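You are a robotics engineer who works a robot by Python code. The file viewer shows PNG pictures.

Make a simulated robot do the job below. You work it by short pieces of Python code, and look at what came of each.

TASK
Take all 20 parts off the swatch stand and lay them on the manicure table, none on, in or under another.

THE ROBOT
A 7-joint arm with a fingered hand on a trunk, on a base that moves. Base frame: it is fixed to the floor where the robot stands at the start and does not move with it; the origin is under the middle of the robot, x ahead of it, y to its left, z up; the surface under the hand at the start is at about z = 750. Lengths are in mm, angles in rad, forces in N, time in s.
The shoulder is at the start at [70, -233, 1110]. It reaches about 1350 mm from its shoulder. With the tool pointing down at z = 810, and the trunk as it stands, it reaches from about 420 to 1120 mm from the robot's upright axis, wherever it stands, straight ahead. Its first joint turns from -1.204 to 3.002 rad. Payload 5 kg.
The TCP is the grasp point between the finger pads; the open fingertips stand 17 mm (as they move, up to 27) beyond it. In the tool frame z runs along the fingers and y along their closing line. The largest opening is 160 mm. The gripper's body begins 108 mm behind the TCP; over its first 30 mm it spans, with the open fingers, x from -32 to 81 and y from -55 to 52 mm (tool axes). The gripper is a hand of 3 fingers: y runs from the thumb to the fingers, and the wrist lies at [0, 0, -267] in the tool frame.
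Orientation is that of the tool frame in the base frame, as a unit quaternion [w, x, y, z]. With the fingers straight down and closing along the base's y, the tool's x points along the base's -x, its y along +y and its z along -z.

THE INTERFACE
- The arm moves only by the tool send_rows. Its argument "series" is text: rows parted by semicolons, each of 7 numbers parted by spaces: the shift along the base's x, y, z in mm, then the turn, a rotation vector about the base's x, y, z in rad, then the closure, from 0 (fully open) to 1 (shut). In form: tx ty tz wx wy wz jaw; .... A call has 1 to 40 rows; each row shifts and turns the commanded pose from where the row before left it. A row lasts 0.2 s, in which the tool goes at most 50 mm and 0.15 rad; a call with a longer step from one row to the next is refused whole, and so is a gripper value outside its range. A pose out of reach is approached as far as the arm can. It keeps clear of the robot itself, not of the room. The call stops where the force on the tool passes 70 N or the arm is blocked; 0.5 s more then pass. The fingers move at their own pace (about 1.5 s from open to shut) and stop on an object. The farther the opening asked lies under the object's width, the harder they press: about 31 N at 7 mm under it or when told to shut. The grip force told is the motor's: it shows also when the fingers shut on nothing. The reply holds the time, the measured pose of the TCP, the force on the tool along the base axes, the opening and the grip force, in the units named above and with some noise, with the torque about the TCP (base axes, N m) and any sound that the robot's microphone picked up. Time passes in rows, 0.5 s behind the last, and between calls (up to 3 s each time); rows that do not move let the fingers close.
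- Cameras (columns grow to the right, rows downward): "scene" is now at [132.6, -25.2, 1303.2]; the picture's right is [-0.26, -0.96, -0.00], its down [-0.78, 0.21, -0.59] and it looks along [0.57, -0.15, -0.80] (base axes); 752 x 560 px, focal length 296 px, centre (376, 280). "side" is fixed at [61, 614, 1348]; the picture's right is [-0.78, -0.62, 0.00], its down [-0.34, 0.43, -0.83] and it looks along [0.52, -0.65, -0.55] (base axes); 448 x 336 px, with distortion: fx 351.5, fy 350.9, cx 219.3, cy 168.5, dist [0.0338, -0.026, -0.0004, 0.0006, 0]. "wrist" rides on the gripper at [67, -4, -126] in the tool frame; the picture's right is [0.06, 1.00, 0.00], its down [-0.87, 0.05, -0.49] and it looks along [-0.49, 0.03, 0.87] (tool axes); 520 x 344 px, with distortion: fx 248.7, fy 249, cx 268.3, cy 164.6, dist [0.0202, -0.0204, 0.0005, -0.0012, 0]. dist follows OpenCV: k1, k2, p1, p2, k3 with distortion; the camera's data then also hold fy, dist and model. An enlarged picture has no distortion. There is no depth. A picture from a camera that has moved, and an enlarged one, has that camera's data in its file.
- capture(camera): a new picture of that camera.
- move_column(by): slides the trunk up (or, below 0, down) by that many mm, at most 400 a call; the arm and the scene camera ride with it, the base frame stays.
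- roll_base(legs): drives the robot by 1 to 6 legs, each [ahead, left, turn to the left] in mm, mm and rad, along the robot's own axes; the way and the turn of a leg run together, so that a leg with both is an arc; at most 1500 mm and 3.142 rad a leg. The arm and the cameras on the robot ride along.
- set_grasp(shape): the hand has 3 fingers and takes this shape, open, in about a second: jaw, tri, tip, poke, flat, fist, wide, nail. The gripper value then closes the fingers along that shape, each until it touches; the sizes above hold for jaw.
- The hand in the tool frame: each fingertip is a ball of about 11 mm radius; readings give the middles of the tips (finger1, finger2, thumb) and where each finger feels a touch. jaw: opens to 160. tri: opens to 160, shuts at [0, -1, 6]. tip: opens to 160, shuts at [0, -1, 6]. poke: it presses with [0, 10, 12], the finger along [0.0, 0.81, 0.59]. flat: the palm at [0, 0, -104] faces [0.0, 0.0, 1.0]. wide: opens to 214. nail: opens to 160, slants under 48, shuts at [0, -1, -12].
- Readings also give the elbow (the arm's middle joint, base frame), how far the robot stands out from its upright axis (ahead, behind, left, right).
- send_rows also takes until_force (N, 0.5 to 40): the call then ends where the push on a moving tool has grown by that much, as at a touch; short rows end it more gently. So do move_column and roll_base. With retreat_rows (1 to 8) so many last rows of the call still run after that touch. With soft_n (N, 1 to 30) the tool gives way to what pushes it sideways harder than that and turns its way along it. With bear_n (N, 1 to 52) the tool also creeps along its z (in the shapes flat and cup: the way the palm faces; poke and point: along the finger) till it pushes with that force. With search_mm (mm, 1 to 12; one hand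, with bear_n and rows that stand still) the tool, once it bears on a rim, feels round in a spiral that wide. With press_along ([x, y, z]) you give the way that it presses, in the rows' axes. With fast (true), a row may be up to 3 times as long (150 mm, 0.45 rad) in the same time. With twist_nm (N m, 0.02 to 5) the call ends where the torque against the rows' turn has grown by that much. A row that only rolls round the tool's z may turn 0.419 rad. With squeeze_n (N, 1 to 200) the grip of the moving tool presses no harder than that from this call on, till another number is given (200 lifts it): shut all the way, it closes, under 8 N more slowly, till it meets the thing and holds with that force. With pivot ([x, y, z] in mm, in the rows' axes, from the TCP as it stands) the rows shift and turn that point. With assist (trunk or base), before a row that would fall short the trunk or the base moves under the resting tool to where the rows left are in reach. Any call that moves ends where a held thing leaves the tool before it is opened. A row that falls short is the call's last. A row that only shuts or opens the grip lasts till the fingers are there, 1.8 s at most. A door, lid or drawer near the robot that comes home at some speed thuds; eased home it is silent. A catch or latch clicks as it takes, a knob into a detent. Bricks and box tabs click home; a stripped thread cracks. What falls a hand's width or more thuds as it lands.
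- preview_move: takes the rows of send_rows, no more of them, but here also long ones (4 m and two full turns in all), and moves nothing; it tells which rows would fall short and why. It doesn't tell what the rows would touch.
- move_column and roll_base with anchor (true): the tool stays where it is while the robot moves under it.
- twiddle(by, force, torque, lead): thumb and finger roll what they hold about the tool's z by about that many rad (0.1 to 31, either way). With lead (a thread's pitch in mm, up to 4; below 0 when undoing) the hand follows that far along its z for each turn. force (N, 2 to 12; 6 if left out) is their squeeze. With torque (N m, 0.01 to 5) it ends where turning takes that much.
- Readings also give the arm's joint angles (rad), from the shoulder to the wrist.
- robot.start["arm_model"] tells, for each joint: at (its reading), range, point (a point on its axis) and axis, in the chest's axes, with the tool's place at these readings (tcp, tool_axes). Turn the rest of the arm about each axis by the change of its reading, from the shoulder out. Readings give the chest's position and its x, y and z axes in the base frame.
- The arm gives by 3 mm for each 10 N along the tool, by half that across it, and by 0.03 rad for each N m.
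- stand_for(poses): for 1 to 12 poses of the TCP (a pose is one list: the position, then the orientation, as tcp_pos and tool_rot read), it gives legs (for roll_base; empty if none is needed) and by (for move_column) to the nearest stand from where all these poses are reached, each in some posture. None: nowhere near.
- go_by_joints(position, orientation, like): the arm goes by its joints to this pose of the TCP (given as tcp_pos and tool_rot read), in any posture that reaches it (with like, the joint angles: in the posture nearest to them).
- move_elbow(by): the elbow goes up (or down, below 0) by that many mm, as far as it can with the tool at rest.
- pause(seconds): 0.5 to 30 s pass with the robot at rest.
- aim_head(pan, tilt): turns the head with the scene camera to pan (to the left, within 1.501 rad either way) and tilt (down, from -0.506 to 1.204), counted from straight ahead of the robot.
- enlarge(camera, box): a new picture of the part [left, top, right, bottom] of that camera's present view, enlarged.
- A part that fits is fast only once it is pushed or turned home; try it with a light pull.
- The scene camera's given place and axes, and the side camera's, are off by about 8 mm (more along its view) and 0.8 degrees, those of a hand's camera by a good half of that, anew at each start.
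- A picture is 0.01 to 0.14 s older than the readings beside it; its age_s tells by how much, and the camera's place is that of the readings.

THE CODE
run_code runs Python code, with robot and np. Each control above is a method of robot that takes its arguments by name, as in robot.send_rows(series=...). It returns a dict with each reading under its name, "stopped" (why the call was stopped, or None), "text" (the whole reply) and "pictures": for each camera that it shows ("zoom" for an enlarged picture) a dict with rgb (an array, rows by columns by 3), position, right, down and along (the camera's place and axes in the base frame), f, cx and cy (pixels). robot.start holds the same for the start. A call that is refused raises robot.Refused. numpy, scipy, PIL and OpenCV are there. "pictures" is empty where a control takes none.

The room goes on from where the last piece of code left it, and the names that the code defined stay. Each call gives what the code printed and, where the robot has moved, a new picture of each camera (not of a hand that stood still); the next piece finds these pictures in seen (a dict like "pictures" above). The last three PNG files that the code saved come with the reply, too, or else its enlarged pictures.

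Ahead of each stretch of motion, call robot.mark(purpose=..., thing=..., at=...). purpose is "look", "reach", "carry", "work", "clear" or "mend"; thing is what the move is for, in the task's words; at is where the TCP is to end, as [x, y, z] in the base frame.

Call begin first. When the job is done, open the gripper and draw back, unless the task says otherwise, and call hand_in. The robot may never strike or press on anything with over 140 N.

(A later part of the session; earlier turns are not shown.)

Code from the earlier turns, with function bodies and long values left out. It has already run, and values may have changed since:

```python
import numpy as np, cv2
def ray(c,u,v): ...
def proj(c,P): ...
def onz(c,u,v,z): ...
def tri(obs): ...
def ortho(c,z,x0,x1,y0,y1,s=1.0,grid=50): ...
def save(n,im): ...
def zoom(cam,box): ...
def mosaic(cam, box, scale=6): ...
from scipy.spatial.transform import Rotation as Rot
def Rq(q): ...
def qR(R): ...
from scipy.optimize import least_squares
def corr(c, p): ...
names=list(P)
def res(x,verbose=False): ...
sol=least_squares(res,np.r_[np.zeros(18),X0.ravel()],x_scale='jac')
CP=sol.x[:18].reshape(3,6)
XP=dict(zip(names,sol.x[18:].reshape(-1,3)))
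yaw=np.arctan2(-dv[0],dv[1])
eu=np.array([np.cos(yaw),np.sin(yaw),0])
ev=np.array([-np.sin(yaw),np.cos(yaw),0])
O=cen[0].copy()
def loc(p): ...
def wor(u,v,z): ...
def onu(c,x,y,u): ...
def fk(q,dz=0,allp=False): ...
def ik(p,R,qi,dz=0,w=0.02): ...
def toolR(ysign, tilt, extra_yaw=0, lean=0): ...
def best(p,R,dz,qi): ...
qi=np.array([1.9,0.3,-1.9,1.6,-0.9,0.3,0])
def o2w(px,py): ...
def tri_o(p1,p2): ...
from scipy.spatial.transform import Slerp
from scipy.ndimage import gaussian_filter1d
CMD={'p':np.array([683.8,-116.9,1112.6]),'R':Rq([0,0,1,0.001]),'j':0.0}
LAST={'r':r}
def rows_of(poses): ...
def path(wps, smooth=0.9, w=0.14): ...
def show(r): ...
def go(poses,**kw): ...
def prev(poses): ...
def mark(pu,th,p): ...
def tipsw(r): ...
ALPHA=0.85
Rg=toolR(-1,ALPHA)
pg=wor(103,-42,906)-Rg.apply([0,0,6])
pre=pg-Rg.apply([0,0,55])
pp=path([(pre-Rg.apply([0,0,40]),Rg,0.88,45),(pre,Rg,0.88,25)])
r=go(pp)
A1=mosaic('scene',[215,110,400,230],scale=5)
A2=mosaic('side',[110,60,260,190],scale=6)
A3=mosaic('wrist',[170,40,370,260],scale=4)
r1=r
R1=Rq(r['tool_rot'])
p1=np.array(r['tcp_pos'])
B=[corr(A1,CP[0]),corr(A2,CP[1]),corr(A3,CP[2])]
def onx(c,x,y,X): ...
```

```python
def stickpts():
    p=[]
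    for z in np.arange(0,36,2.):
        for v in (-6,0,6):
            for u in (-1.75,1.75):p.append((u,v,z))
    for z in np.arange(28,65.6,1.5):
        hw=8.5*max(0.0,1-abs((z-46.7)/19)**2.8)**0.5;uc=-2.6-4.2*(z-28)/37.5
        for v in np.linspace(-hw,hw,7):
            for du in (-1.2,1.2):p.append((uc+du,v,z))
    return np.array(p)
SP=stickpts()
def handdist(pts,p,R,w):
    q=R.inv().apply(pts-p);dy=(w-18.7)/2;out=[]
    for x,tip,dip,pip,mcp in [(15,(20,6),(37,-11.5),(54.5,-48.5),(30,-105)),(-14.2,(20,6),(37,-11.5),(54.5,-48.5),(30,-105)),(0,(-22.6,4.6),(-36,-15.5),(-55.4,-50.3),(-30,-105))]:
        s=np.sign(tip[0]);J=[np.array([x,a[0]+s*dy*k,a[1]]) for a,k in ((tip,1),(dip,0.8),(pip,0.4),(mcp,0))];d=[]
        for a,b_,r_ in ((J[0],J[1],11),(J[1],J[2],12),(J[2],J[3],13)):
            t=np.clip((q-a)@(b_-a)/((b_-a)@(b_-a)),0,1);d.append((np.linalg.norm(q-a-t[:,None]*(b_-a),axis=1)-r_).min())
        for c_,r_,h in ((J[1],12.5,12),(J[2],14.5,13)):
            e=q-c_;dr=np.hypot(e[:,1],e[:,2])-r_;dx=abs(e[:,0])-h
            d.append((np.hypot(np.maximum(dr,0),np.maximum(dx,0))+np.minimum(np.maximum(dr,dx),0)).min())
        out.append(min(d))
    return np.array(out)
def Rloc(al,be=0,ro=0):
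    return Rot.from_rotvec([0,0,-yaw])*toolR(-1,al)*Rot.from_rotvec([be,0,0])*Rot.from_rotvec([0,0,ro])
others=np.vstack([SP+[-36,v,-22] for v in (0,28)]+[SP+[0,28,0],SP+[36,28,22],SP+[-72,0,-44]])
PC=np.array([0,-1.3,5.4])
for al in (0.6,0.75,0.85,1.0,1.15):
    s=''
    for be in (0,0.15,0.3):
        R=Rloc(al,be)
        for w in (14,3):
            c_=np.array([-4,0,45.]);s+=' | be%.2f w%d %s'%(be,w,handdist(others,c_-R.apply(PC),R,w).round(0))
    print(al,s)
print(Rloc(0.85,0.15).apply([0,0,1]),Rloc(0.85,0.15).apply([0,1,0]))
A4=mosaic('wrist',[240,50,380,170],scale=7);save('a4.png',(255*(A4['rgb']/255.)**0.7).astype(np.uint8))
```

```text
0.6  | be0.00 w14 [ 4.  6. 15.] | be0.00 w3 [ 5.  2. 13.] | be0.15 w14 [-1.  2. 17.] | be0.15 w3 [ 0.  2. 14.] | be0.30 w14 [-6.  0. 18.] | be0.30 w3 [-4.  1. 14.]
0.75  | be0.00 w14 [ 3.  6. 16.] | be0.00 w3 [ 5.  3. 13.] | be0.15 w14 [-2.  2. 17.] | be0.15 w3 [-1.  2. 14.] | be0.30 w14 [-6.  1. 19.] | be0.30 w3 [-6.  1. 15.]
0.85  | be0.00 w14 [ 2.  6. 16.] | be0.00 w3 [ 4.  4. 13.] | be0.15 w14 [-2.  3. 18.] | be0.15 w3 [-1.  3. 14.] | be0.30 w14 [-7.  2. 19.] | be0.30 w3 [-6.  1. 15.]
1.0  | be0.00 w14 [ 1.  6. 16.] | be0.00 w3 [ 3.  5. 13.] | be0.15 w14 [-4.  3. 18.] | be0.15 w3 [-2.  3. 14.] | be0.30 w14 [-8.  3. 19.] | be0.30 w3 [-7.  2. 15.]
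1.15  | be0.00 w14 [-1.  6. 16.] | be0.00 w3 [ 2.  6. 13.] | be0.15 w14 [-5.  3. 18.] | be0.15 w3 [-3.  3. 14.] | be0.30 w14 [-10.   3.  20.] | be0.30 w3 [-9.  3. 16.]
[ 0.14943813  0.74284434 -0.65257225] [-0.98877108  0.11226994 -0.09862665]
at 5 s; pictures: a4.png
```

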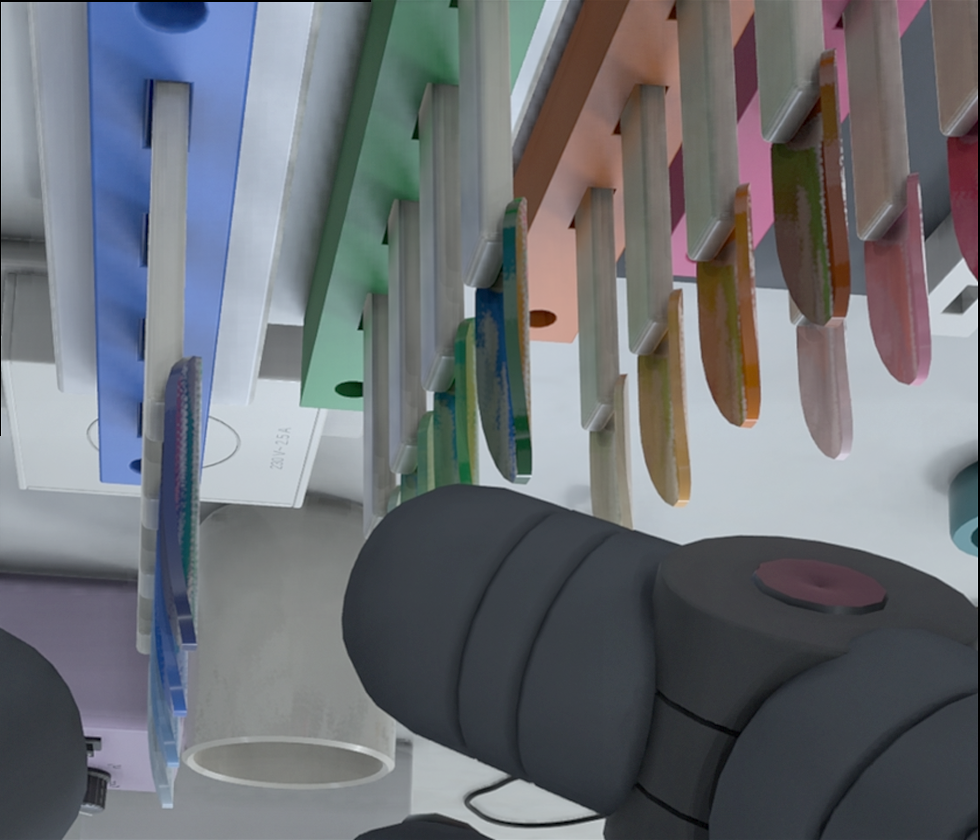

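```python
P2={'blR':(379,44),'grL':(480,262),'orL':(590,222),'blBL':(337,316),'grBL':(453,272),'orFL':(609,235)}
tips1=tipsw(r1)
tipobs2=[(1,A2,2,(246,355)),(1,A2,1,(295,367)),(1,A2,0,(332,398))]
sil2=[(2,[(262,394),(300,405),(322,432),(329,470)]),(0,[(548,317),(505,332),(481,365),(476,398)]),(1,[(525,505),(485,519),(461,548),(455,580)])]
def res2(x,verbose=False):
    r=list(res(x[:-6]));cp=x[:18].reshape(3,6);X=x[18:-6].reshape(-1,3);n=len(r)
    c=corr(A3,cp[2]+x[-6:])
    for k,p in P2.items(): r+=list((proj(c,X[names.index(k)])-p)/1.5)
    for i,F,t,p in tipobs2: r+=list((proj(corr(F,cp[i]),tips1[t])-p)/2.0)
    for t,ps in sil2:
        for p in ps:
            o,d=ray(c,*p);r.append((np.linalg.norm(np.cross(tips1[t]-o,d))-11)/0.7)
    r+=list(x[-6:-3]/0.5)+list(x[-3:]/0.002)
    if verbose:print(np.round(r[n:],1))
    return np.array(r)
sol2=least_squares(res2,np.r_[sol.x,np.zeros(6)],x_scale='jac');res(sol2.x[:-6],True);res2(sol2.x,True)
CP2=sol2.x[:18].reshape(3,6);print(CP2.round(4));XP2=dict(zip(names,sol2.x[18:-6].reshape(-1,3)))
for k in names[:8]+['matBR']:print(k,loc(XP2[k]).round(1))
c4=corr(A4,CP2[2]+sol2.x[-6:])
def onv(c,x,y,v):
    o,d=ray(c,x,y);t=(v-(o-O)@ev)/(d@ev);return loc(o+t*d)
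for nm,p,v in [('stem base back',(152,84),-48),('stem base front',(188,84),-48),('stem top back',(146,412),-48),('nail bottom front',(202,357),-46),('nail mid front',(184,520),-50.5),('nail mid back',(168,520),-50.5),('nail top front',(195,646),-44),('nail top back',(182,648),-44),
  ('g stem top back',(468,280),-48),('g stem top front',(492,240),-48),('g nail bot',(518,198),-44),('g nail top back',(514,480),-43),('g nail top front',(532,476),-43)]:
    print(nm,onv(c4,*p,v).round(1))
```

```text
2.166820571968818 0.5158355048191242 [-0.7 -0.1  0.3 -1.  -0.3  0.6  0.7  0.3 -0.2 -0.5  0.5  0.6  0.  -0.3
 -0.8 -0.2 -0.2  0.  -1.9 -1.2 -0.6  0.2] [-0.2  0.  -0.  -0.2  0.1  0.3  0.   0.2 -0.2  0.   0.  -0.2 -0.2  0.4
  0.4  0.3 -0.6 -0.1  0.4 -0.4  0.1  0.2  0.3 -0.   0.1 -0.1 -0.1  0.2
 -0.  -0.1  0.1  0.1  0.1 -0.2 -0.3 -0.3 -0.1 -0.1  0.5  0.2  1.4  1.2
  0.2 -0.3 -0.1  0.1 -1.1 -0.3 -0.4 -1.2  1.4  0.3  0.4 -0.5]
[ 0.3  0.3  1.1 -0.2 -0.5 -0.   0.6 -0.5  0.2  0.1 -0.6 -0.1  0.4 -0.2
  0.7  1.   0.4 -0.3  0.9  2.1  1.8  0.8 -1.1  0.4  1.   1.1 -1.7 -0.6
  0.5  1.3  1.   0.4  0.   0.3  1.2 -0.1]
[[-9.3200e-01 -7.9020e-01  3.5258e+00  2.3000e-03  1.5600e-02  1.3100e-02]
 [ 1.3925e+00 -2.2979e+00 -5.6620e-01  1.6000e-03 -1.2500e-02 -3.4000e-03]
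 [-1.6543e+00 -4.9417e+00  5.4767e+00  2.0000e-03  2.6000e-03 -3.6000e-03]]
pinkR [  1.9 -91.3 791.5]
pinkL [  2.6  90.6 791.6]
orR [ 37.7 -81.7 813.9]
orL [ 37.9  80.4 813.9]
grR [ 73.8 -71.7 835.6]
grL [ 74.5  70.3 835.5]
blR [109.6 -61.7 857.6]
blL [109.7  60.  857.5]
matBR [ 136.5 -159.8  758.6]
stem base back [111.7 -48.  857.3]
stem base front [107.7 -48.  857. ]
stem top back [110.1 -48.  896.5]
nail bottom front [104.4 -46.  888.8]
nail mid front [105.4 -50.5 909.4]
nail mid back [107.1 -50.5 909.5]
nail top front [103.4 -44.  921. ]
nail top back [104.8 -44.  921.3]
g stem top back [ 75.7 -48.  878.5]
g stem top front [ 73.2 -48.  873.5]
g nail bot [ 69.5 -44.  865.7]
g nail top back [ 69.2 -43.  899.4]
g nail top front [ 67.2 -43.  898.8]
at 5 s; pictures: none, as the robot has not moved
```

```python
CP=CP2;XP=XP2
O=O+2.0*eu-0.6*ev
ZB=[791.6+22*i for i in range(4)]
def stickpts():
    p=[]
    for z in np.arange(0,41,2.):
        for v in (-6,0,6):
            for u in (-2,2):p.append((u,v,z))
    for z in np.arange(28,65.6,1.5):
        hw=8.5*max(0.0,1-abs((z-46.7)/19)**2.8)**0.5;uc=-3.8-2.0*max(0,z-45)/20
        for v in np.linspace(-hw,hw,7):
            for du in (-1.2,1.2):p.append((uc+du,v,z))
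    return np.array(p)
SP=stickpts()
others=np.vstack([SP+[-36,v,-22] for v in (0,28)]+[SP+[0,28,0],SP+[36,28,22],SP+[-72,0,-44]])
for h in (37,41):
  for al in (0.85,1.0):
    s=''
    for be in (-0.1,-0.2,-0.3):
        R=Rloc(al,be)
        for w in (15,6):
            c_=np.array([-1.5,0,h]);s+=' | be%.2f w%d %s'%(be,w,handdist(others,c_-R.apply(PC),R,w).round(0))
    print(h,al,s)
for psi in (0,0.5,1.0,1.57):
    m=[best(np.array(p),toolR(-1,-0.38,psi,0),0,qi)[1] for p in ([830,250,768],[830,0,768],[980,250,768],[980,0,768],[340,-100,768],[440,-100,768],[340,-350,768],[440,-350,768])]
    print('   psi',psi,np.round(m,2))
```

```text
37 0.85  | be-0.10 w15 [ 2.  2. 15.] | be-0.10 w6 [ 3.  3. 13.] | be-0.20 w15 [ 6.  6. 14.] | be-0.20 w6 [ 7.  5. 12.] | be-0.30 w15 [ 8.  9. 12.] | be-0.30 w6 [11.  6. 11.]
37 1.0  | be-0.10 w15 [ 2.  2. 15.] | be-0.10 w6 [ 3.  3. 13.] | be-0.20 w15 [ 5.  6. 14.] | be-0.20 w6 [ 7.  7. 12.] | be-0.30 w15 [ 7. 10. 12.] | be-0.30 w6 [10.  7. 11.]
41 0.85  | be-0.10 w15 [ 4.  6. 15.] | be-0.10 w6 [ 6.  4. 13.] | be-0.20 w15 [ 7.  9. 14.] | be-0.20 w6 [ 9.  5. 12.] | be-0.30 w15 [ 9.  9. 12.] | be-0.30 w6 [11.  6. 11.]
41 1.0  | be-0.10 w15 [ 3.  6. 15.] | be-0.10 w6 [ 5.  6. 13.] | be-0.20 w15 [ 6.  9. 14.] | be-0.20 w6 [ 9.  7. 12.] | be-0.30 w15 [ 8. 11. 12.] | be-0.30 w6 [11.  7. 11.]
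   psi 0 [-1.    0.2  -1.    0.   -1.    0.08 -1.   -1.  ]
   psi 0.5 [ 0.    0.27 -1.    0.18 -1.   -1.   -1.   -1.  ]
   psi 1.0 [ 0.11  0.35  0.01  0.33 -1.   -1.   -1.   -1.  ]
   psi 1.57 [ 0.28  0.45  0.2   0.46 -1.   -1.   -1.   -1.  ]
at 5 s; pictures: none, as the robot has not moved
```

```python
AL,BE,HG,UG=1.0,-0.18,38.0,-1.8
RY=Rot.from_rotvec([0,0,yaw])
Rg=RY*Rloc(AL,BE)
APP=RY.apply([0,np.sin(AL),-np.cos(AL)])
JO=0.89
def gpos(row,v): return wor(36*row+UG,v,ZB[row]+HG)-Rg.apply(PC)
BIAS=np.array([1.0,1.0,-1.0])
pg=gpos(3,-42)+BIAS
pp=path([(pg-APP*35,Rg,JO,20),(pg,Rg,JO,12)]);print(len(pp))
mark('reach','dark blue swatch stick',pg)
r=go(pp,until_force=4)
print(np.array([loc(t) for t in tipsw(r)]).round(1)-[108,-42,ZB[3]])
def gam(im,g=0.7): return (255*(im/255.)**g).astype(np.uint8)
A2=mosaic('side',[115,110,200,190],scale=8);save('a2.png',gam(A2['rgb']))
A3=mosaic('wrist',[190,80,370,240],scale=5);save('a3.png',gam(A3['rgb']))
```

```text
7
t 8.7 stop None | uvz [105.8 -46.  899.1] err [-1.2 -0.3  1.5] [ 0.     0.003 -0.007] F [0.0, -0.1, 0.3] w 17.0 g 0.1 q [ 1.84  0.61 -2.    1.82 -0.27  0.63 -0.13]
[[-22.2  -9.5  26.7]
 [-22.1   6.5  53.1]
 [ 17.9   2.9  36.4]]
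at 9 s; pictures: scene, wrist, side, a2.png, a3.png
```

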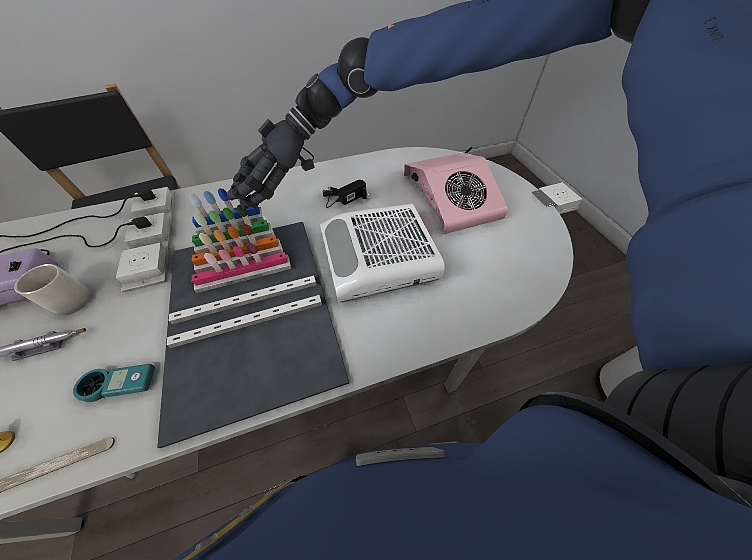

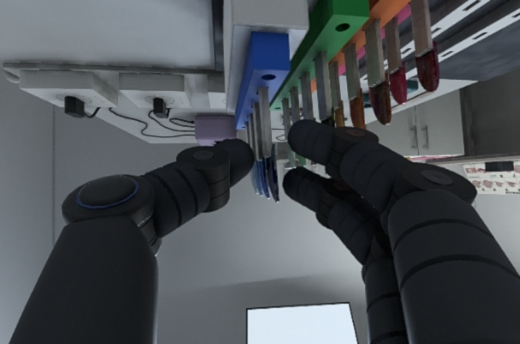

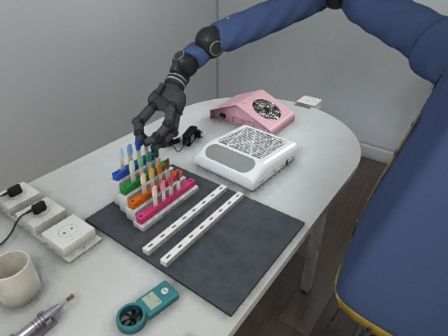

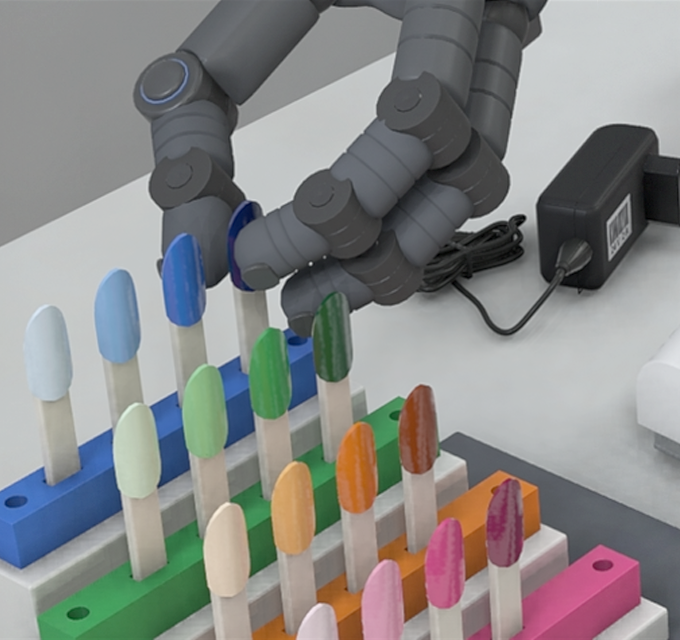

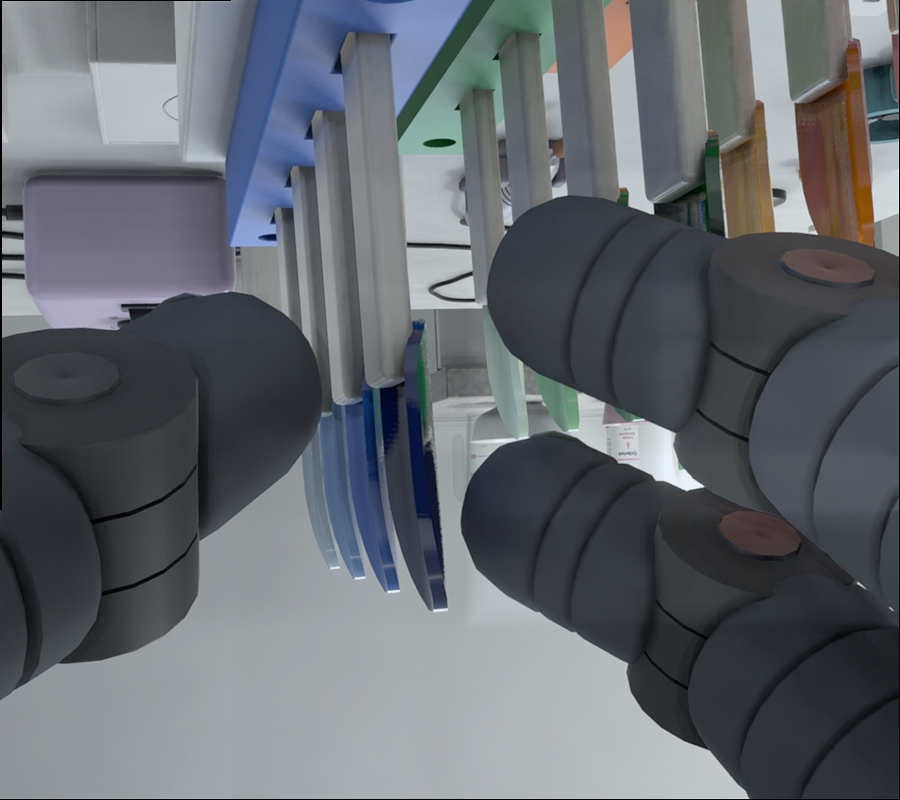

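```python
r=go([(CMD['p'],CMD['R'],1.0)],squeeze_n=8);print(r['text'])
print(np.array([loc(t) for t in tipsw(r)]).round(1)-[108,-42,ZB[3]])
A3=mosaic('wrist',[190,80,370,240],scale=5);save('a3.png',gam(A3['rgb']))
```

```text
t 10.1 stop None | uvz [106.1 -46.2 899.1] err [-0.8 -0.5  1.5] [-0.     0.003 -0.006] F [1.3, 0.1, 0.7] w 0.0 g 7.9 q [ 1.84  0.61 -2.    1.82 -0.27  0.63 -0.13]
time: 10.1
tcp_pos: [726.5, 105.4, 899.1]
tool_rot: [-0.272, 0.662, -0.573, -0.401]
contact_force: [1.3, 0.1, 0.7]
mean force: [0.07, 0.02, -0.18]
ft_torque: [-0.05, -0.03, 0.02]
gripper_width: 0.0
grasp_force: 7.9
shape: tip
fingertips: [[15.2, 9.9, 6.0], [-15.0, 10.6, 6.8], [-0.1, -12.3, 4.5]]
touch: [[11.3, 3.3, 6.9], [-14.4, 4.8, 1.7], [0.7, -2.2, 7.2]]
joint angles: [1.843, 0.614, -2.004, 1.817, -0.274, 0.627, -0.129]
elbow: [534.8, -528.5, 1223.4]
joints allow a turn about the tool's z of: [3.491, -3.142]
trunk travel left (down, up): [-500.0, 440.0]
robot x, y, heading: [-0.4, -0.2, 0.001]
stands out: [838.0, 280.0, 280.0, 627.0]
chest position: [4.9, -4.6, 1109.4]
chest axes: [[1.0, 0.0, -0.0049], [0.0, 1.0, 0.0034], [0.0049, -0.0034, 1.0]]
head pan, tilt: [-0.265, 0.93]
[[-12.7  -8.9  26.5]
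 [-13.4   8.   51.6]
 [  9.5   1.3  38. ]]
at 10 s; pictures: scene, wrist, side, a3.png
```

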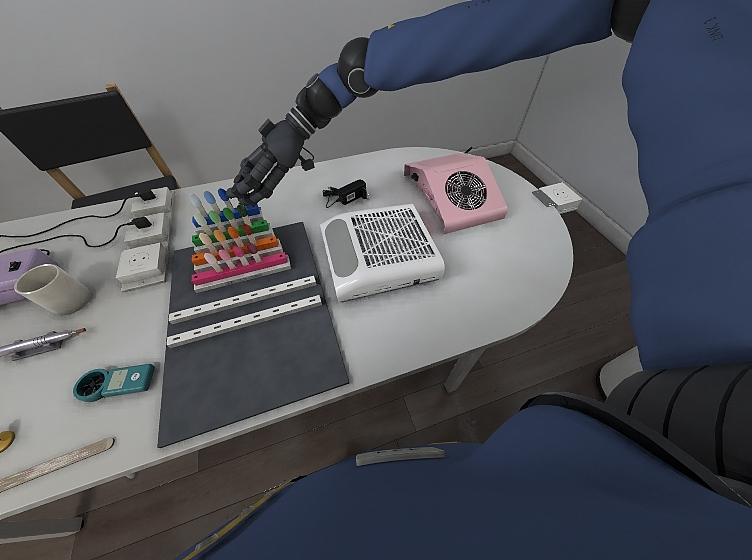

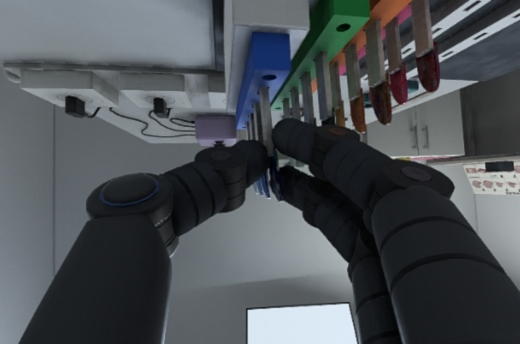

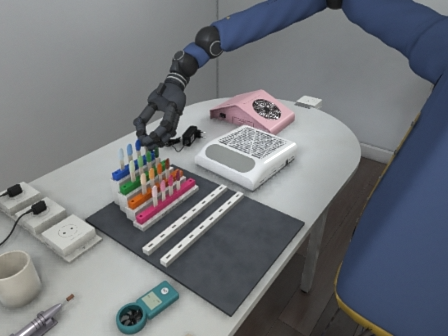

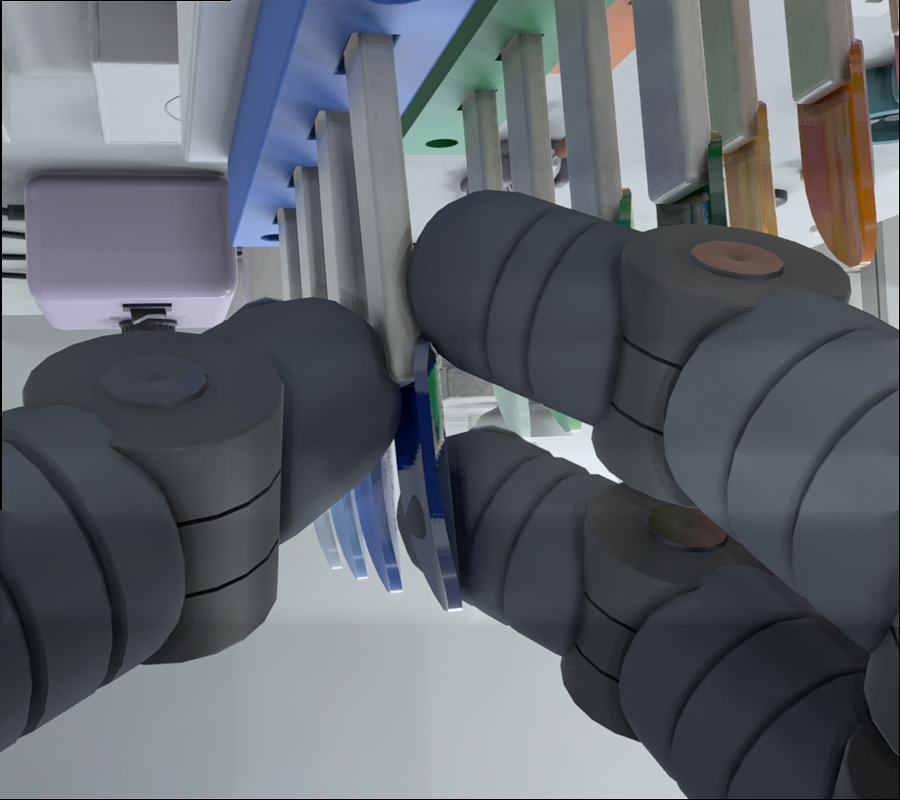

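```python
def placeR(psi=np.pi/2,gam_=0.2,lam=0.25):
    # turn of the stick from standing (stand axes) to lying, foot away from the robot, colour side leaning up
    return RY*Rot.from_rotvec([0,0,psi])*Rot.from_rotvec([0,lam,0])*Rot.from_rotvec([-(np.pi/2-gam_),0,0])
print(placeR().apply([0,0,-1]),placeR().apply([-1,0,0]))
mark('carry','dark blue swatch stick',wor(315,-255,768))
r=go(path([(CMD['p']+[0,0,28],Rg,1.0,8)]),until_force=8);print(r['text'])
A2=mosaic('side',[115,100,200,180],scale=8);save('a2.png',gam(A2['rgb']))
A3=mosaic('wrist',[190,40,370,240],scale=4);save('a3.png',gam(A3['rgb']))
```

```text
[ 0.98129475  0.0026449  -0.19249318] [ 0.05113925 -0.96756191  0.24740396]
t 12.0 stop None | uvz [105.7 -45.2 926.8] err [-1.3  0.5  1.2] [ 0.     0.003 -0.007] F [0.0, 0.5, -0.3] w 0.0 g 7.8 q [ 1.88  0.62 -2.    1.82 -0.28  0.65 -0.09]
time: 12.0
tcp_pos: [726.0, 106.4, 926.8]
tool_rot: [-0.272, 0.661, -0.573, -0.401]
contact_force: [0.0, 0.5, -0.3]
ft_torque: [0.0, 0.02, -0.06]
gripper_width: 0.0
grasp_force: 7.8
shape: tip
fingertips: [[14.5, 10.8, 5.6], [-16.1, 9.8, 5.9], [0.6, -10.7, 5.5]]
touch: [[11.7, 3.0, 8.0], [-13.4, 2.0, 2.7], [2.3, -2.2, 7.3]]
joint angles: [1.88, 0.618, -1.995, 1.822, -0.276, 0.648, -0.094]
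elbow: [529.2, -529.7, 1239.1]
joints allow a turn about the tool's z of: [3.316, -3.142]
trunk travel left (down, up): [-500.0, 440.0]
robot x, y, heading: [-0.4, -0.2, 0.001]
stands out: [837.0, 280.0, 280.0, 629.0]
chest position: [4.6, -4.2, 1108.1]
chest axes: [[1.0, 0.0, -0.0048], [0.0, 1.0, 0.0035], [0.0048, -0.0035, 1.0]]
head pan, tilt: [-0.265, 0.93]
at 12 s; pictures: scene, wrist, side, a2.png, a3.png
```

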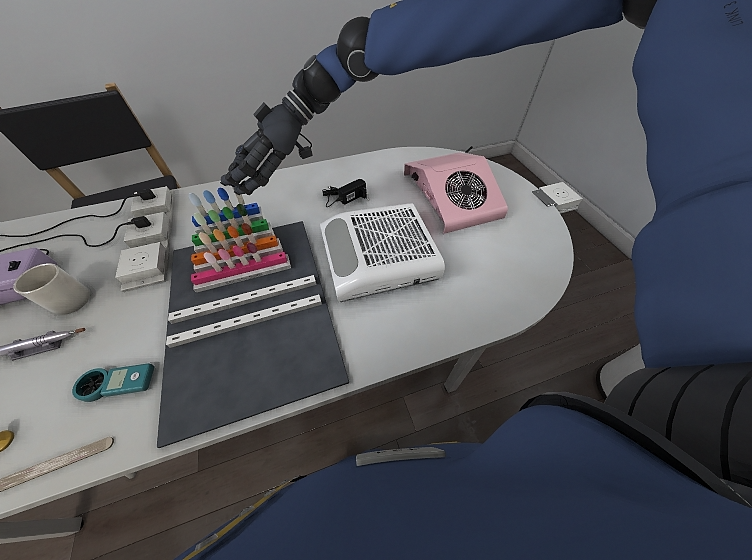

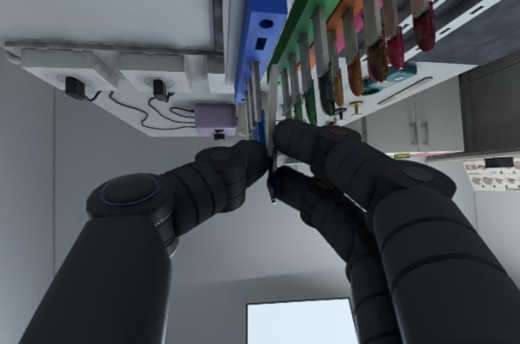

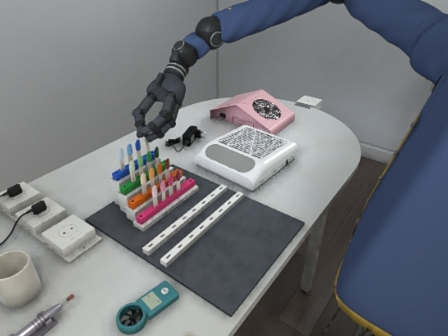

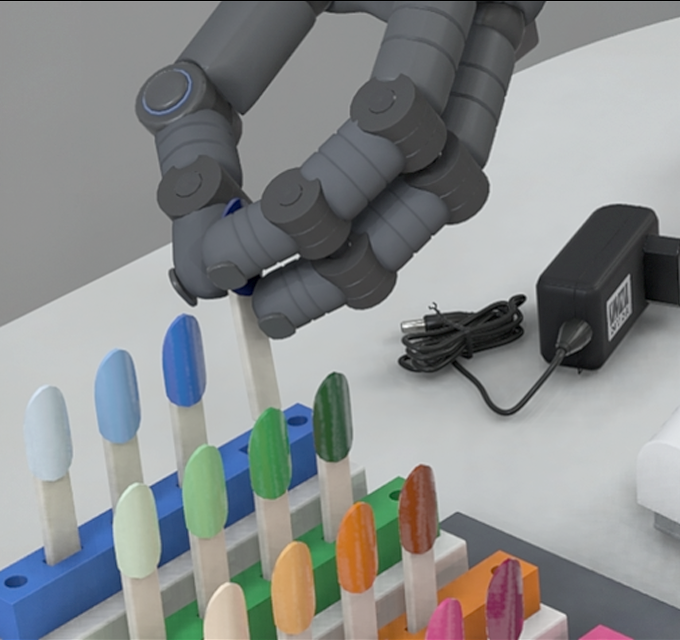

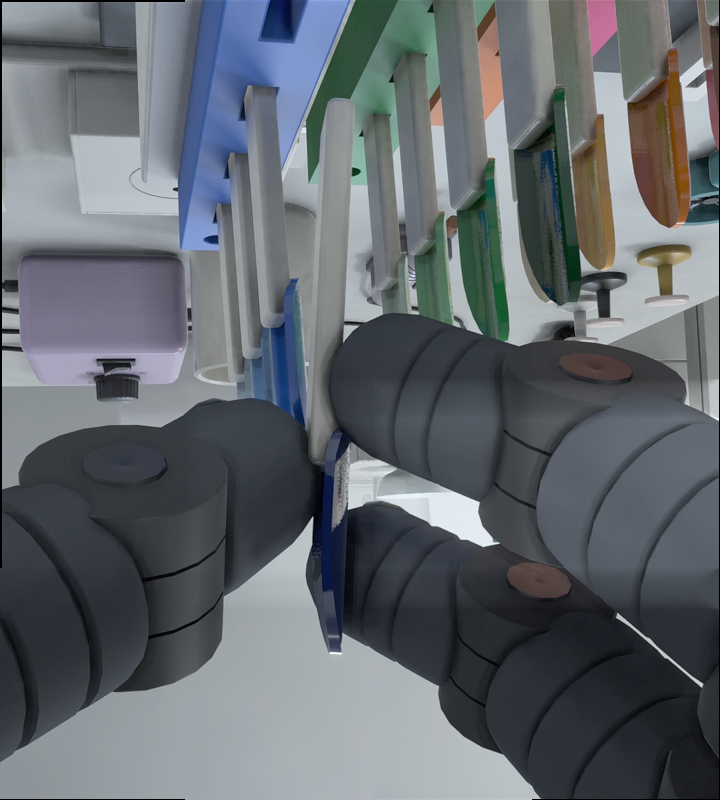

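```python
r2=r;R2=Rq(r['tool_rot']);p2=np.array(r['tcp_pos'])
A1=mosaic('scene',[205,150,285,225],scale=9)
cs=[corr(A1,CP[0]),corr(A2,CP[1]),corr(A3,CP[2])]
def stickedges():
    L=[]
    for u in (-2,2):
        L.append([(u,-6,38),(u,-6,-14),(u,6,-14),(u,6,38),(u,-6,38)])
    zz=np.linspace(28,65.6,24);hw=8.5*np.maximum(0,1-abs((zz-46.7)/19)**2.8)**0.5;uc=-3.8-2*np.maximum(0,zz-45)/20
    L.append(list(zip(uc,hw,zz))+list(zip(uc[::-1],-hw[::-1],zz[::-1])))
    return [np.array(l,float) for l in L]
SE=stickedges()
def draw(c,Rs,ps,im=None):
    if im is None: im=gam(c['rgb']).copy()
    for l in SE: cv2.polylines(im,[np.round(proj(c,Rs.apply(l-[0,0,38])+ps)).astype(np.int32)],False,(255,0,0),1)
    return im
# stick in the tool frame: square to the closing line
def inhand(dro=0,dal=0,dtw=0):
    return Rloc(AL+dal,0).inv()*Rot.from_rotvec([0,dro,0])*Rot.from_rotvec([0,0,dtw])
Rs=R2*inhand(0.06);ps=p2+R2.apply([0,-0.3,6])
for n,c in zip(('b1','b2','b3'),cs):save(n+'.png',draw(c,Rs,ps))
```

```text
at 12 s; pictures: b1.png, b2.png, b3.png
```

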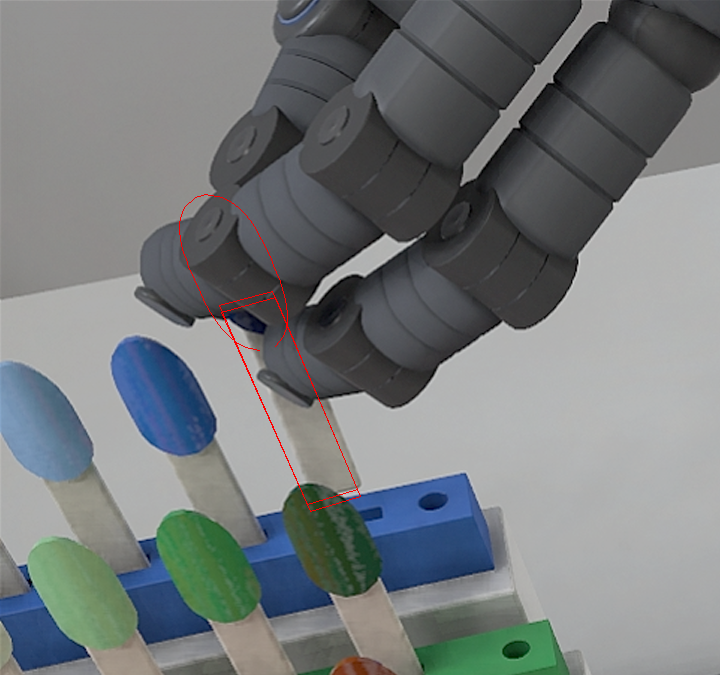

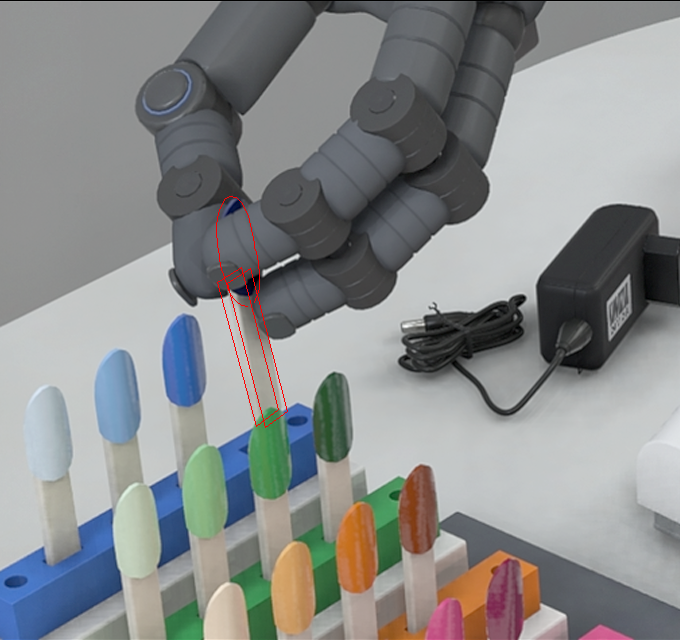

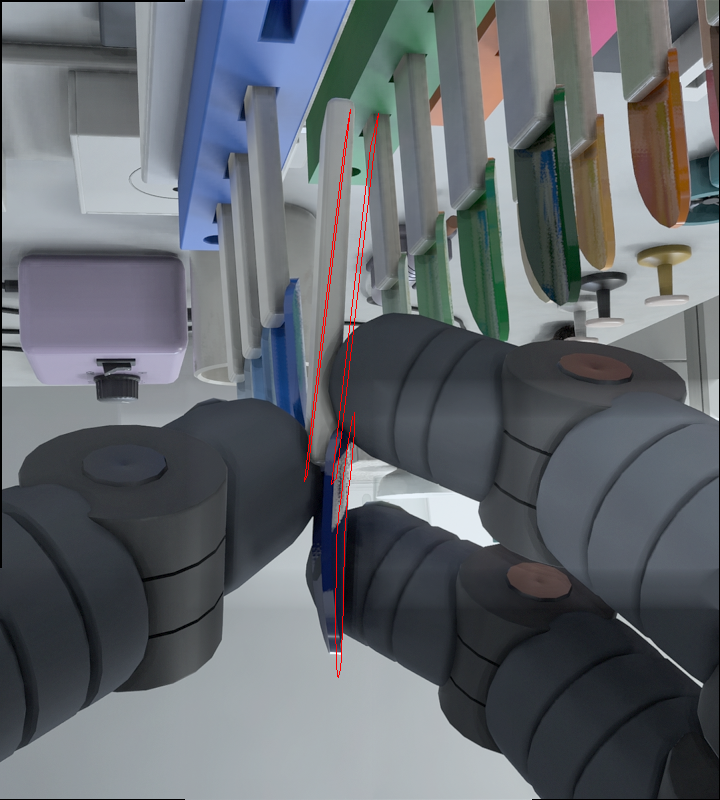

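```python
PIN=np.array([0.7,-0.4,5.0])
left={(row,v) for row in range(4) for v in (-42,-14,14,42)};left.discard((3,-42))
bars_on={0,1,2,3}
def boxes(skip=None):
    Bx={}
    for row,v in left:
        if (row,v)!=skip:Bx['s%d_%d'%(row,v)]=((36*row-6.5,v-8.5,ZB[row]+28),(36*row+2,v+8.5,ZB[row]+63))
    for i in range(4):
        Bx['step%d'%i]=((36*i-18,-104+10*i,750),(36*i+18,104-10*i,ZB[i]-18))
        if i in bars_on:Bx['bar%d'%i]=((36*i-9,-100+10*i,750),(36*i+9,100-10*i,ZB[i]))
    Bx.update(table=((-320,-700,700),(404,900,750)),mat=((-318,-160,740),(135,160,758.5)),racks=((-145,-145,750),(-65,145,774)),dust=((-150,-455,750),(80,-188,823)),
      adapter=((165,-365,750),(240,-270,798)),cable=((165,-290,750),(255,-232,772)),strip=((40,163,750),(380,270,785)),plugs=((190,185,750),(360,260,815)),fan=((-20,-750,750),(290,-490,850)))
    return Bx
def spheres(w,held=False):
    S=[];dy=(w-18.7)/2
    for x,tip,dip,pip,mcp in [(15,(20,6),(37,-11.5),(54.5,-48.5),(30,-105)),(-14.5,(20,6),(37,-11.5),(54.5,-48.5),(30,-105)),(0,(-22.6,4.6),(-36,-15.5),(-55.4,-50.3),(-30,-105))]:
        s=np.sign(tip[0]);J=[np.array([x,a[0]+s*dy*k,a[1]]) for a,k in ((tip,1),(dip,0.8),(pip,0.4),(mcp,0))]
        for a,b_,r0,r1_,n in ((J[0],J[1],11,13,3),(J[1],J[2],14,14,4),(J[2],J[3],16,15,4)):
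            for t in np.arange(n)/n:S.append([*(a+t*(b_-a)),r0+t*(r1_-r0)])
    for y in (-22,22):
        for z in (-125,-160):S.append([0,y,z,40])
    S+=[[70,-4,-135,22],[-45,0,-135,20],[0,0,-210,48],[0,0,-267,55]]
    if held:
        for t in (-20,20,34,47):S.append([*(PIN+t*np.array([np.sin(AL),0,np.cos(AL)])),7 if t>0 else 8.5])
    return np.array(S)
def clear(poses,held=False,skip=None,ign=(),w=None):
    Bx=boxes(skip);out={}
    for n,(p,R,j) in enumerate(poses):
        S=spheres(max(0,160*(1-j)-0.5) if w is None else w,held);q=RY.inv().apply(R.apply(S[:,:3])+p-O)
        for k,(lo,hi) in Bx.items():
            d=np.maximum(np.array(lo)-q,q-np.array(hi));d=np.linalg.norm(np.maximum(d,0),axis=1)+np.minimum(d.max(1),0)-S[:,3]
            if k not in ign and (k not in out or d.min()<out[k][0]):out[k]=(round(float(d.min()),1),n,int(d.argmin()))
    return sorted(out.items(),key=lambda a:a[1][0])[:4]
GAM,LAM=0.24,0.25
Rp=placeR(np.pi/2,GAM,LAM)*inhand().inv()
HP=750+52*np.sin(GAM)+6*np.cos(GAM)*np.cos(LAM)+1.0
def ppos(u,v): return wor(u,v,HP)-Rp.apply(PIN)
def mixR(t): return Slerp([0,1],Rot.concatenate([Rg,Rp]))(t)
print(HP,Rp.apply([0,0,1]),(Rp*Rg.inv()).magnitude())
def carry(p0,pt,lift=0):
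    a_=p0+[0,0,lift];b_=a_+RY.apply([12,-35,22]);e=pt+[0,0,45]
    m=b_*0.45+e*0.55;m[2]=max(m[2],b_[2]*0.6+e[2]*0.4,900)
    return ([(a_,Rg,1.0,9)] if lift else [])+[(b_,mixR(0.1),1.0,35),(m,mixR(0.6),1.0,45),(e,Rp,1.0,45),(pt+[0,0,10],Rp,1.0,22),(pt,Rp,1.0,8)]
pt=ppos(315,-250)
pp=path(carry(CMD['p'],pt+[0,0,3]));print(len(pp),clear(pp,True));rp=prev(pp)
```

```text
769.0073851512914 [ 0.33669361 -0.2165218  -0.91638187] 2.0392812293568015
20 [('table', (4.2, 19, 44)), ('s3_-14', (13.1, 0, 22)), ('bar3', (13.4, 0, 44)), ('s2_-42', (16.0, 0, 1))]
every row is in reach
fingertips at the last pose, as now bent (base frame): [[959.0, -97.0, 780.0], [931.0, -100.0, 770.0], [943.0, -77.0, 771.0]]
at 12 s; pictures: scene, wrist, side
```

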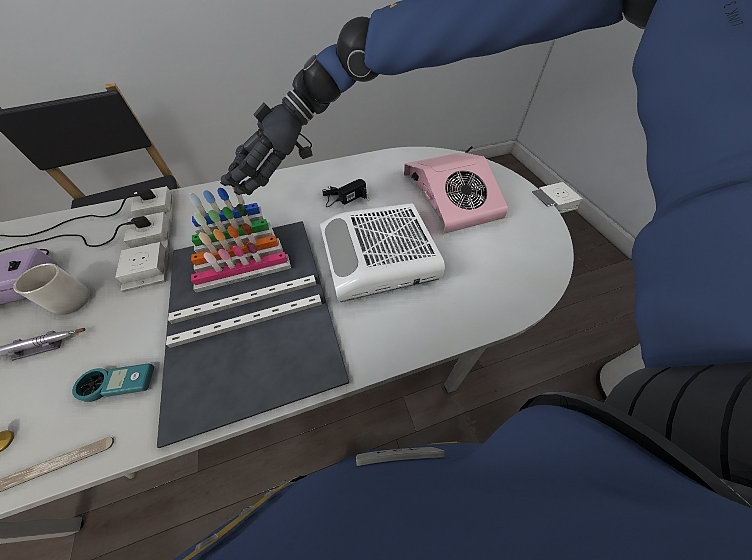

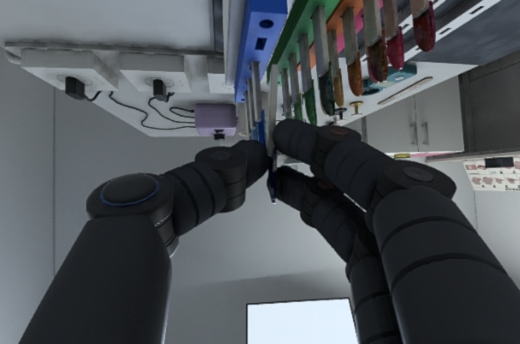

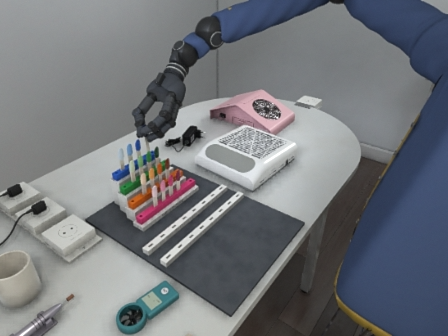

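```python
mark('carry','dark blue swatch stick',pt)
r=go(pp);print(r.get('touch'),tipsw(r).round(1))
A1=mosaic('scene',[270,130,370,210],scale=8);A2=mosaic('side',[120,80,210,160],scale=8);A3=mosaic('wrist',[170,10,370,240],scale=4)
cs=[corr(A1,CP[0]),corr(A2,CP[1]),corr(A3,CP[2])]
R2=Rq(r['tool_rot']);p2=np.array(r['tcp_pos'])
for n,c in zip(('b1','b2','b3'),cs):save(n+'.png',draw(c,R2*inhand(),p2+R2.apply(PIN)))
```

```text
t 16.3 stop None | uvz [ 312.8 -249.4  777.7] err [ 0.1 -0.1  1.2] [0.003 0.004 0.003] F [0.9, -0.2, -0.5] w 0.0 g 8.0 q [ 1.96  0.2  -2.23  1.5  -1.13  0.02 -1.98]
[[11.7, 2.6, 7.0], [-13.3, 1.8, 3.1], [2.1, -1.6, 6.1]] [[961.  -96.8 778.5]
 [932.4 -99.4 769.6]
 [945.4 -77.3 770.2]]
at 16 s; pictures: scene, wrist, side, b1.png, b2.png, b3.png
```

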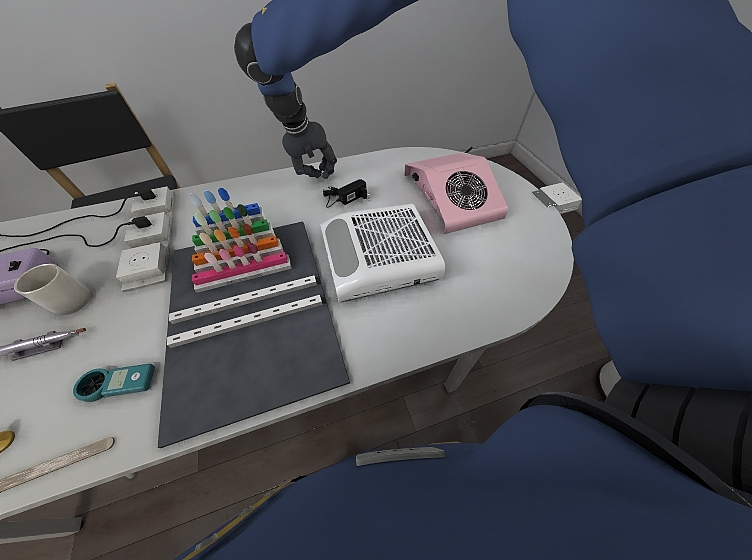

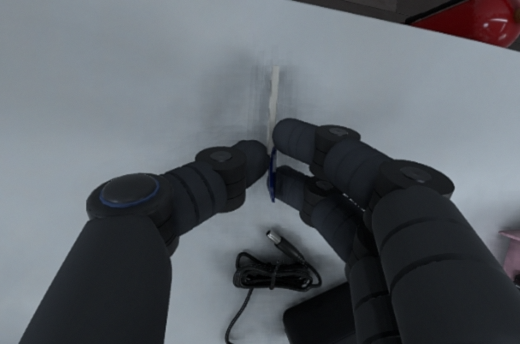

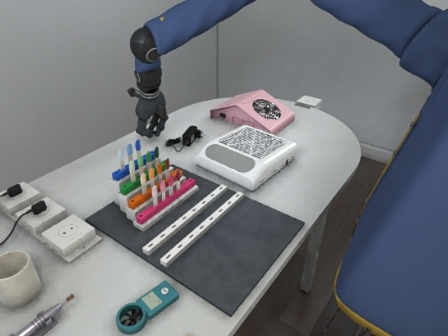

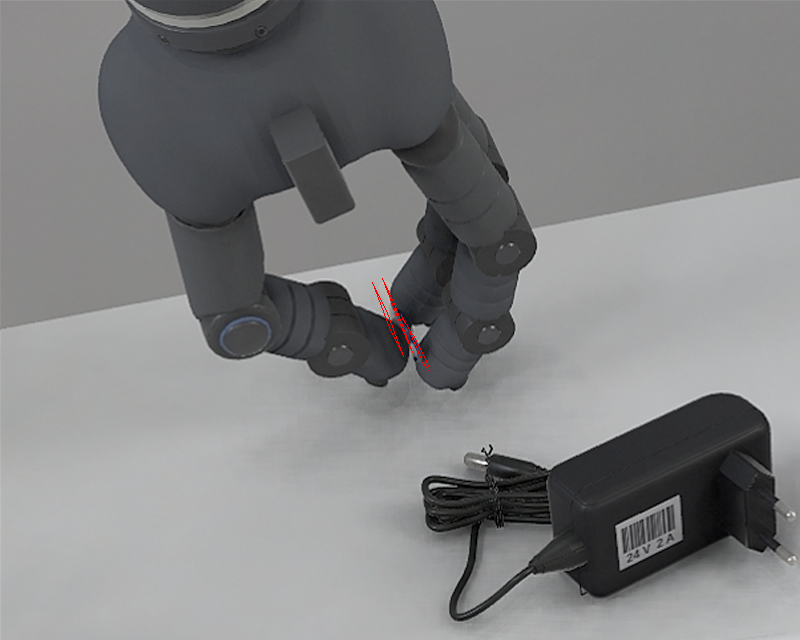

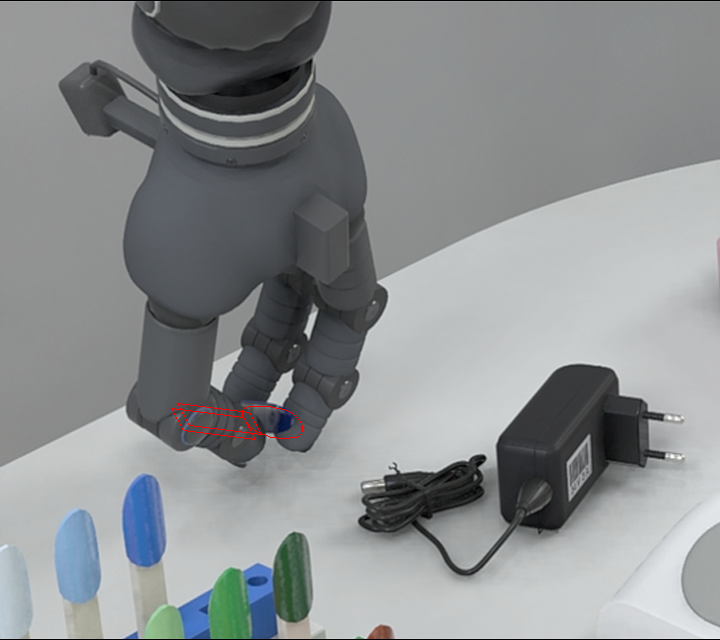

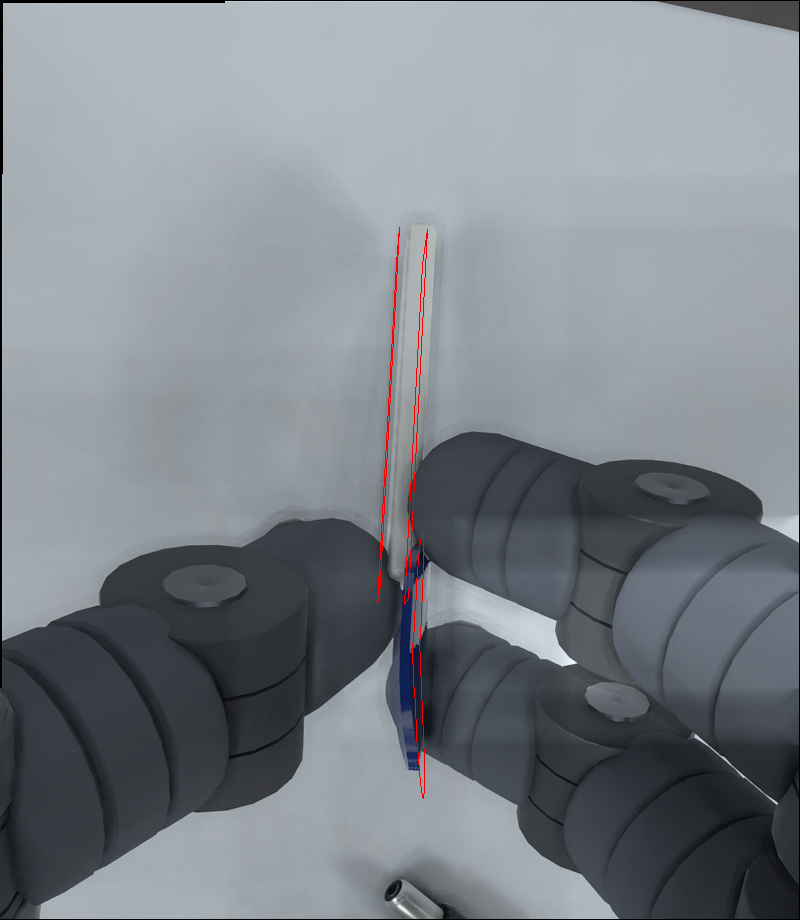

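```python
r=go([(CMD['p']-[0,0,3],Rp,1.0),(CMD['p']-[0,0,5],Rp,1.0),(CMD['p']-[0,0,6.5],Rp,1.0)],until_force=2.0);print(r['text'])
A3b=mosaic('wrist',[170,10,370,240],scale=4)
R2=Rq(r['tool_rot']);p2=np.array(r['tcp_pos'])
save('b3.png',draw(corr(A3b,CP[2]),R2*inhand(),p2+R2.apply(PIN)));print(p2+R2.apply(PIN),tipsw(r).round(1))
```

```text
t 17.7 stop stopped in row 3: the force on the tool changed by as much as was asked; the commanded pose now lies on the row's line, as far along as the tool got | uvz [ 311.9 -250.1  773.7] err [0. 0. 0.] [0. 0. 0.] F [0.5, -0.4, 1.0] w 0.0 g 7.6 q [ 1.96  0.2  -2.24  1.5  -1.13  0.02 -1.98]
time: 17.7
tcp_pos: [942.7, -87.3, 773.7]
tool_rot: [0.117, 0.978, 0.048, 0.166]
contact_force: [0.5, -0.4, 1.0]
ft_torque: [0.04, -0.01, 0.04]
gripper_width: 0.0
grasp_force: 7.6
shape: tip
fingertips: [[15.3, 11.0, 7.2], [-14.8, 9.8, 6.4], [0.6, -10.7, 5.5]]
touch: [[12.1, 2.6, 6.6], [-12.9, 1.8, 4.5], [2.2, -1.9, 6.4]]
joint angles: [1.96, 0.204, -2.236, 1.503, -1.126, 0.016, -1.976]
elbow: [592.0, -315.8, 1297.5]
joints allow a turn about the tool's z of: [5.061, -1.047]
trunk travel left (down, up): [-499.0, 441.0]
robot x, y, heading: [-0.4, -0.2, 0.001]
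stands out: [976.0, 280.0, 280.0, 416.0]
chest position: [6.0, -1.7, 1109.4]
chest axes: [[1.0, 0.0, -0.0054], [0.0, 1.0, 0.0023], [0.0054, -0.0023, 1.0]]
head pan, tilt: [-0.265, 0.93]
stopped in row 3: the force on the tool changed by as much as was asked; the commanded pose now lies on the row's line, as far along as the tool got
[945.01576508 -87.88442951 769.23394198] [[ 960.1  -97.5  774.6]
 [ 931.5 -100.1  765.6]
 [ 944.5  -78.   766.2]]
at 18 s; pictures: scene, wrist, side, b3.png
```

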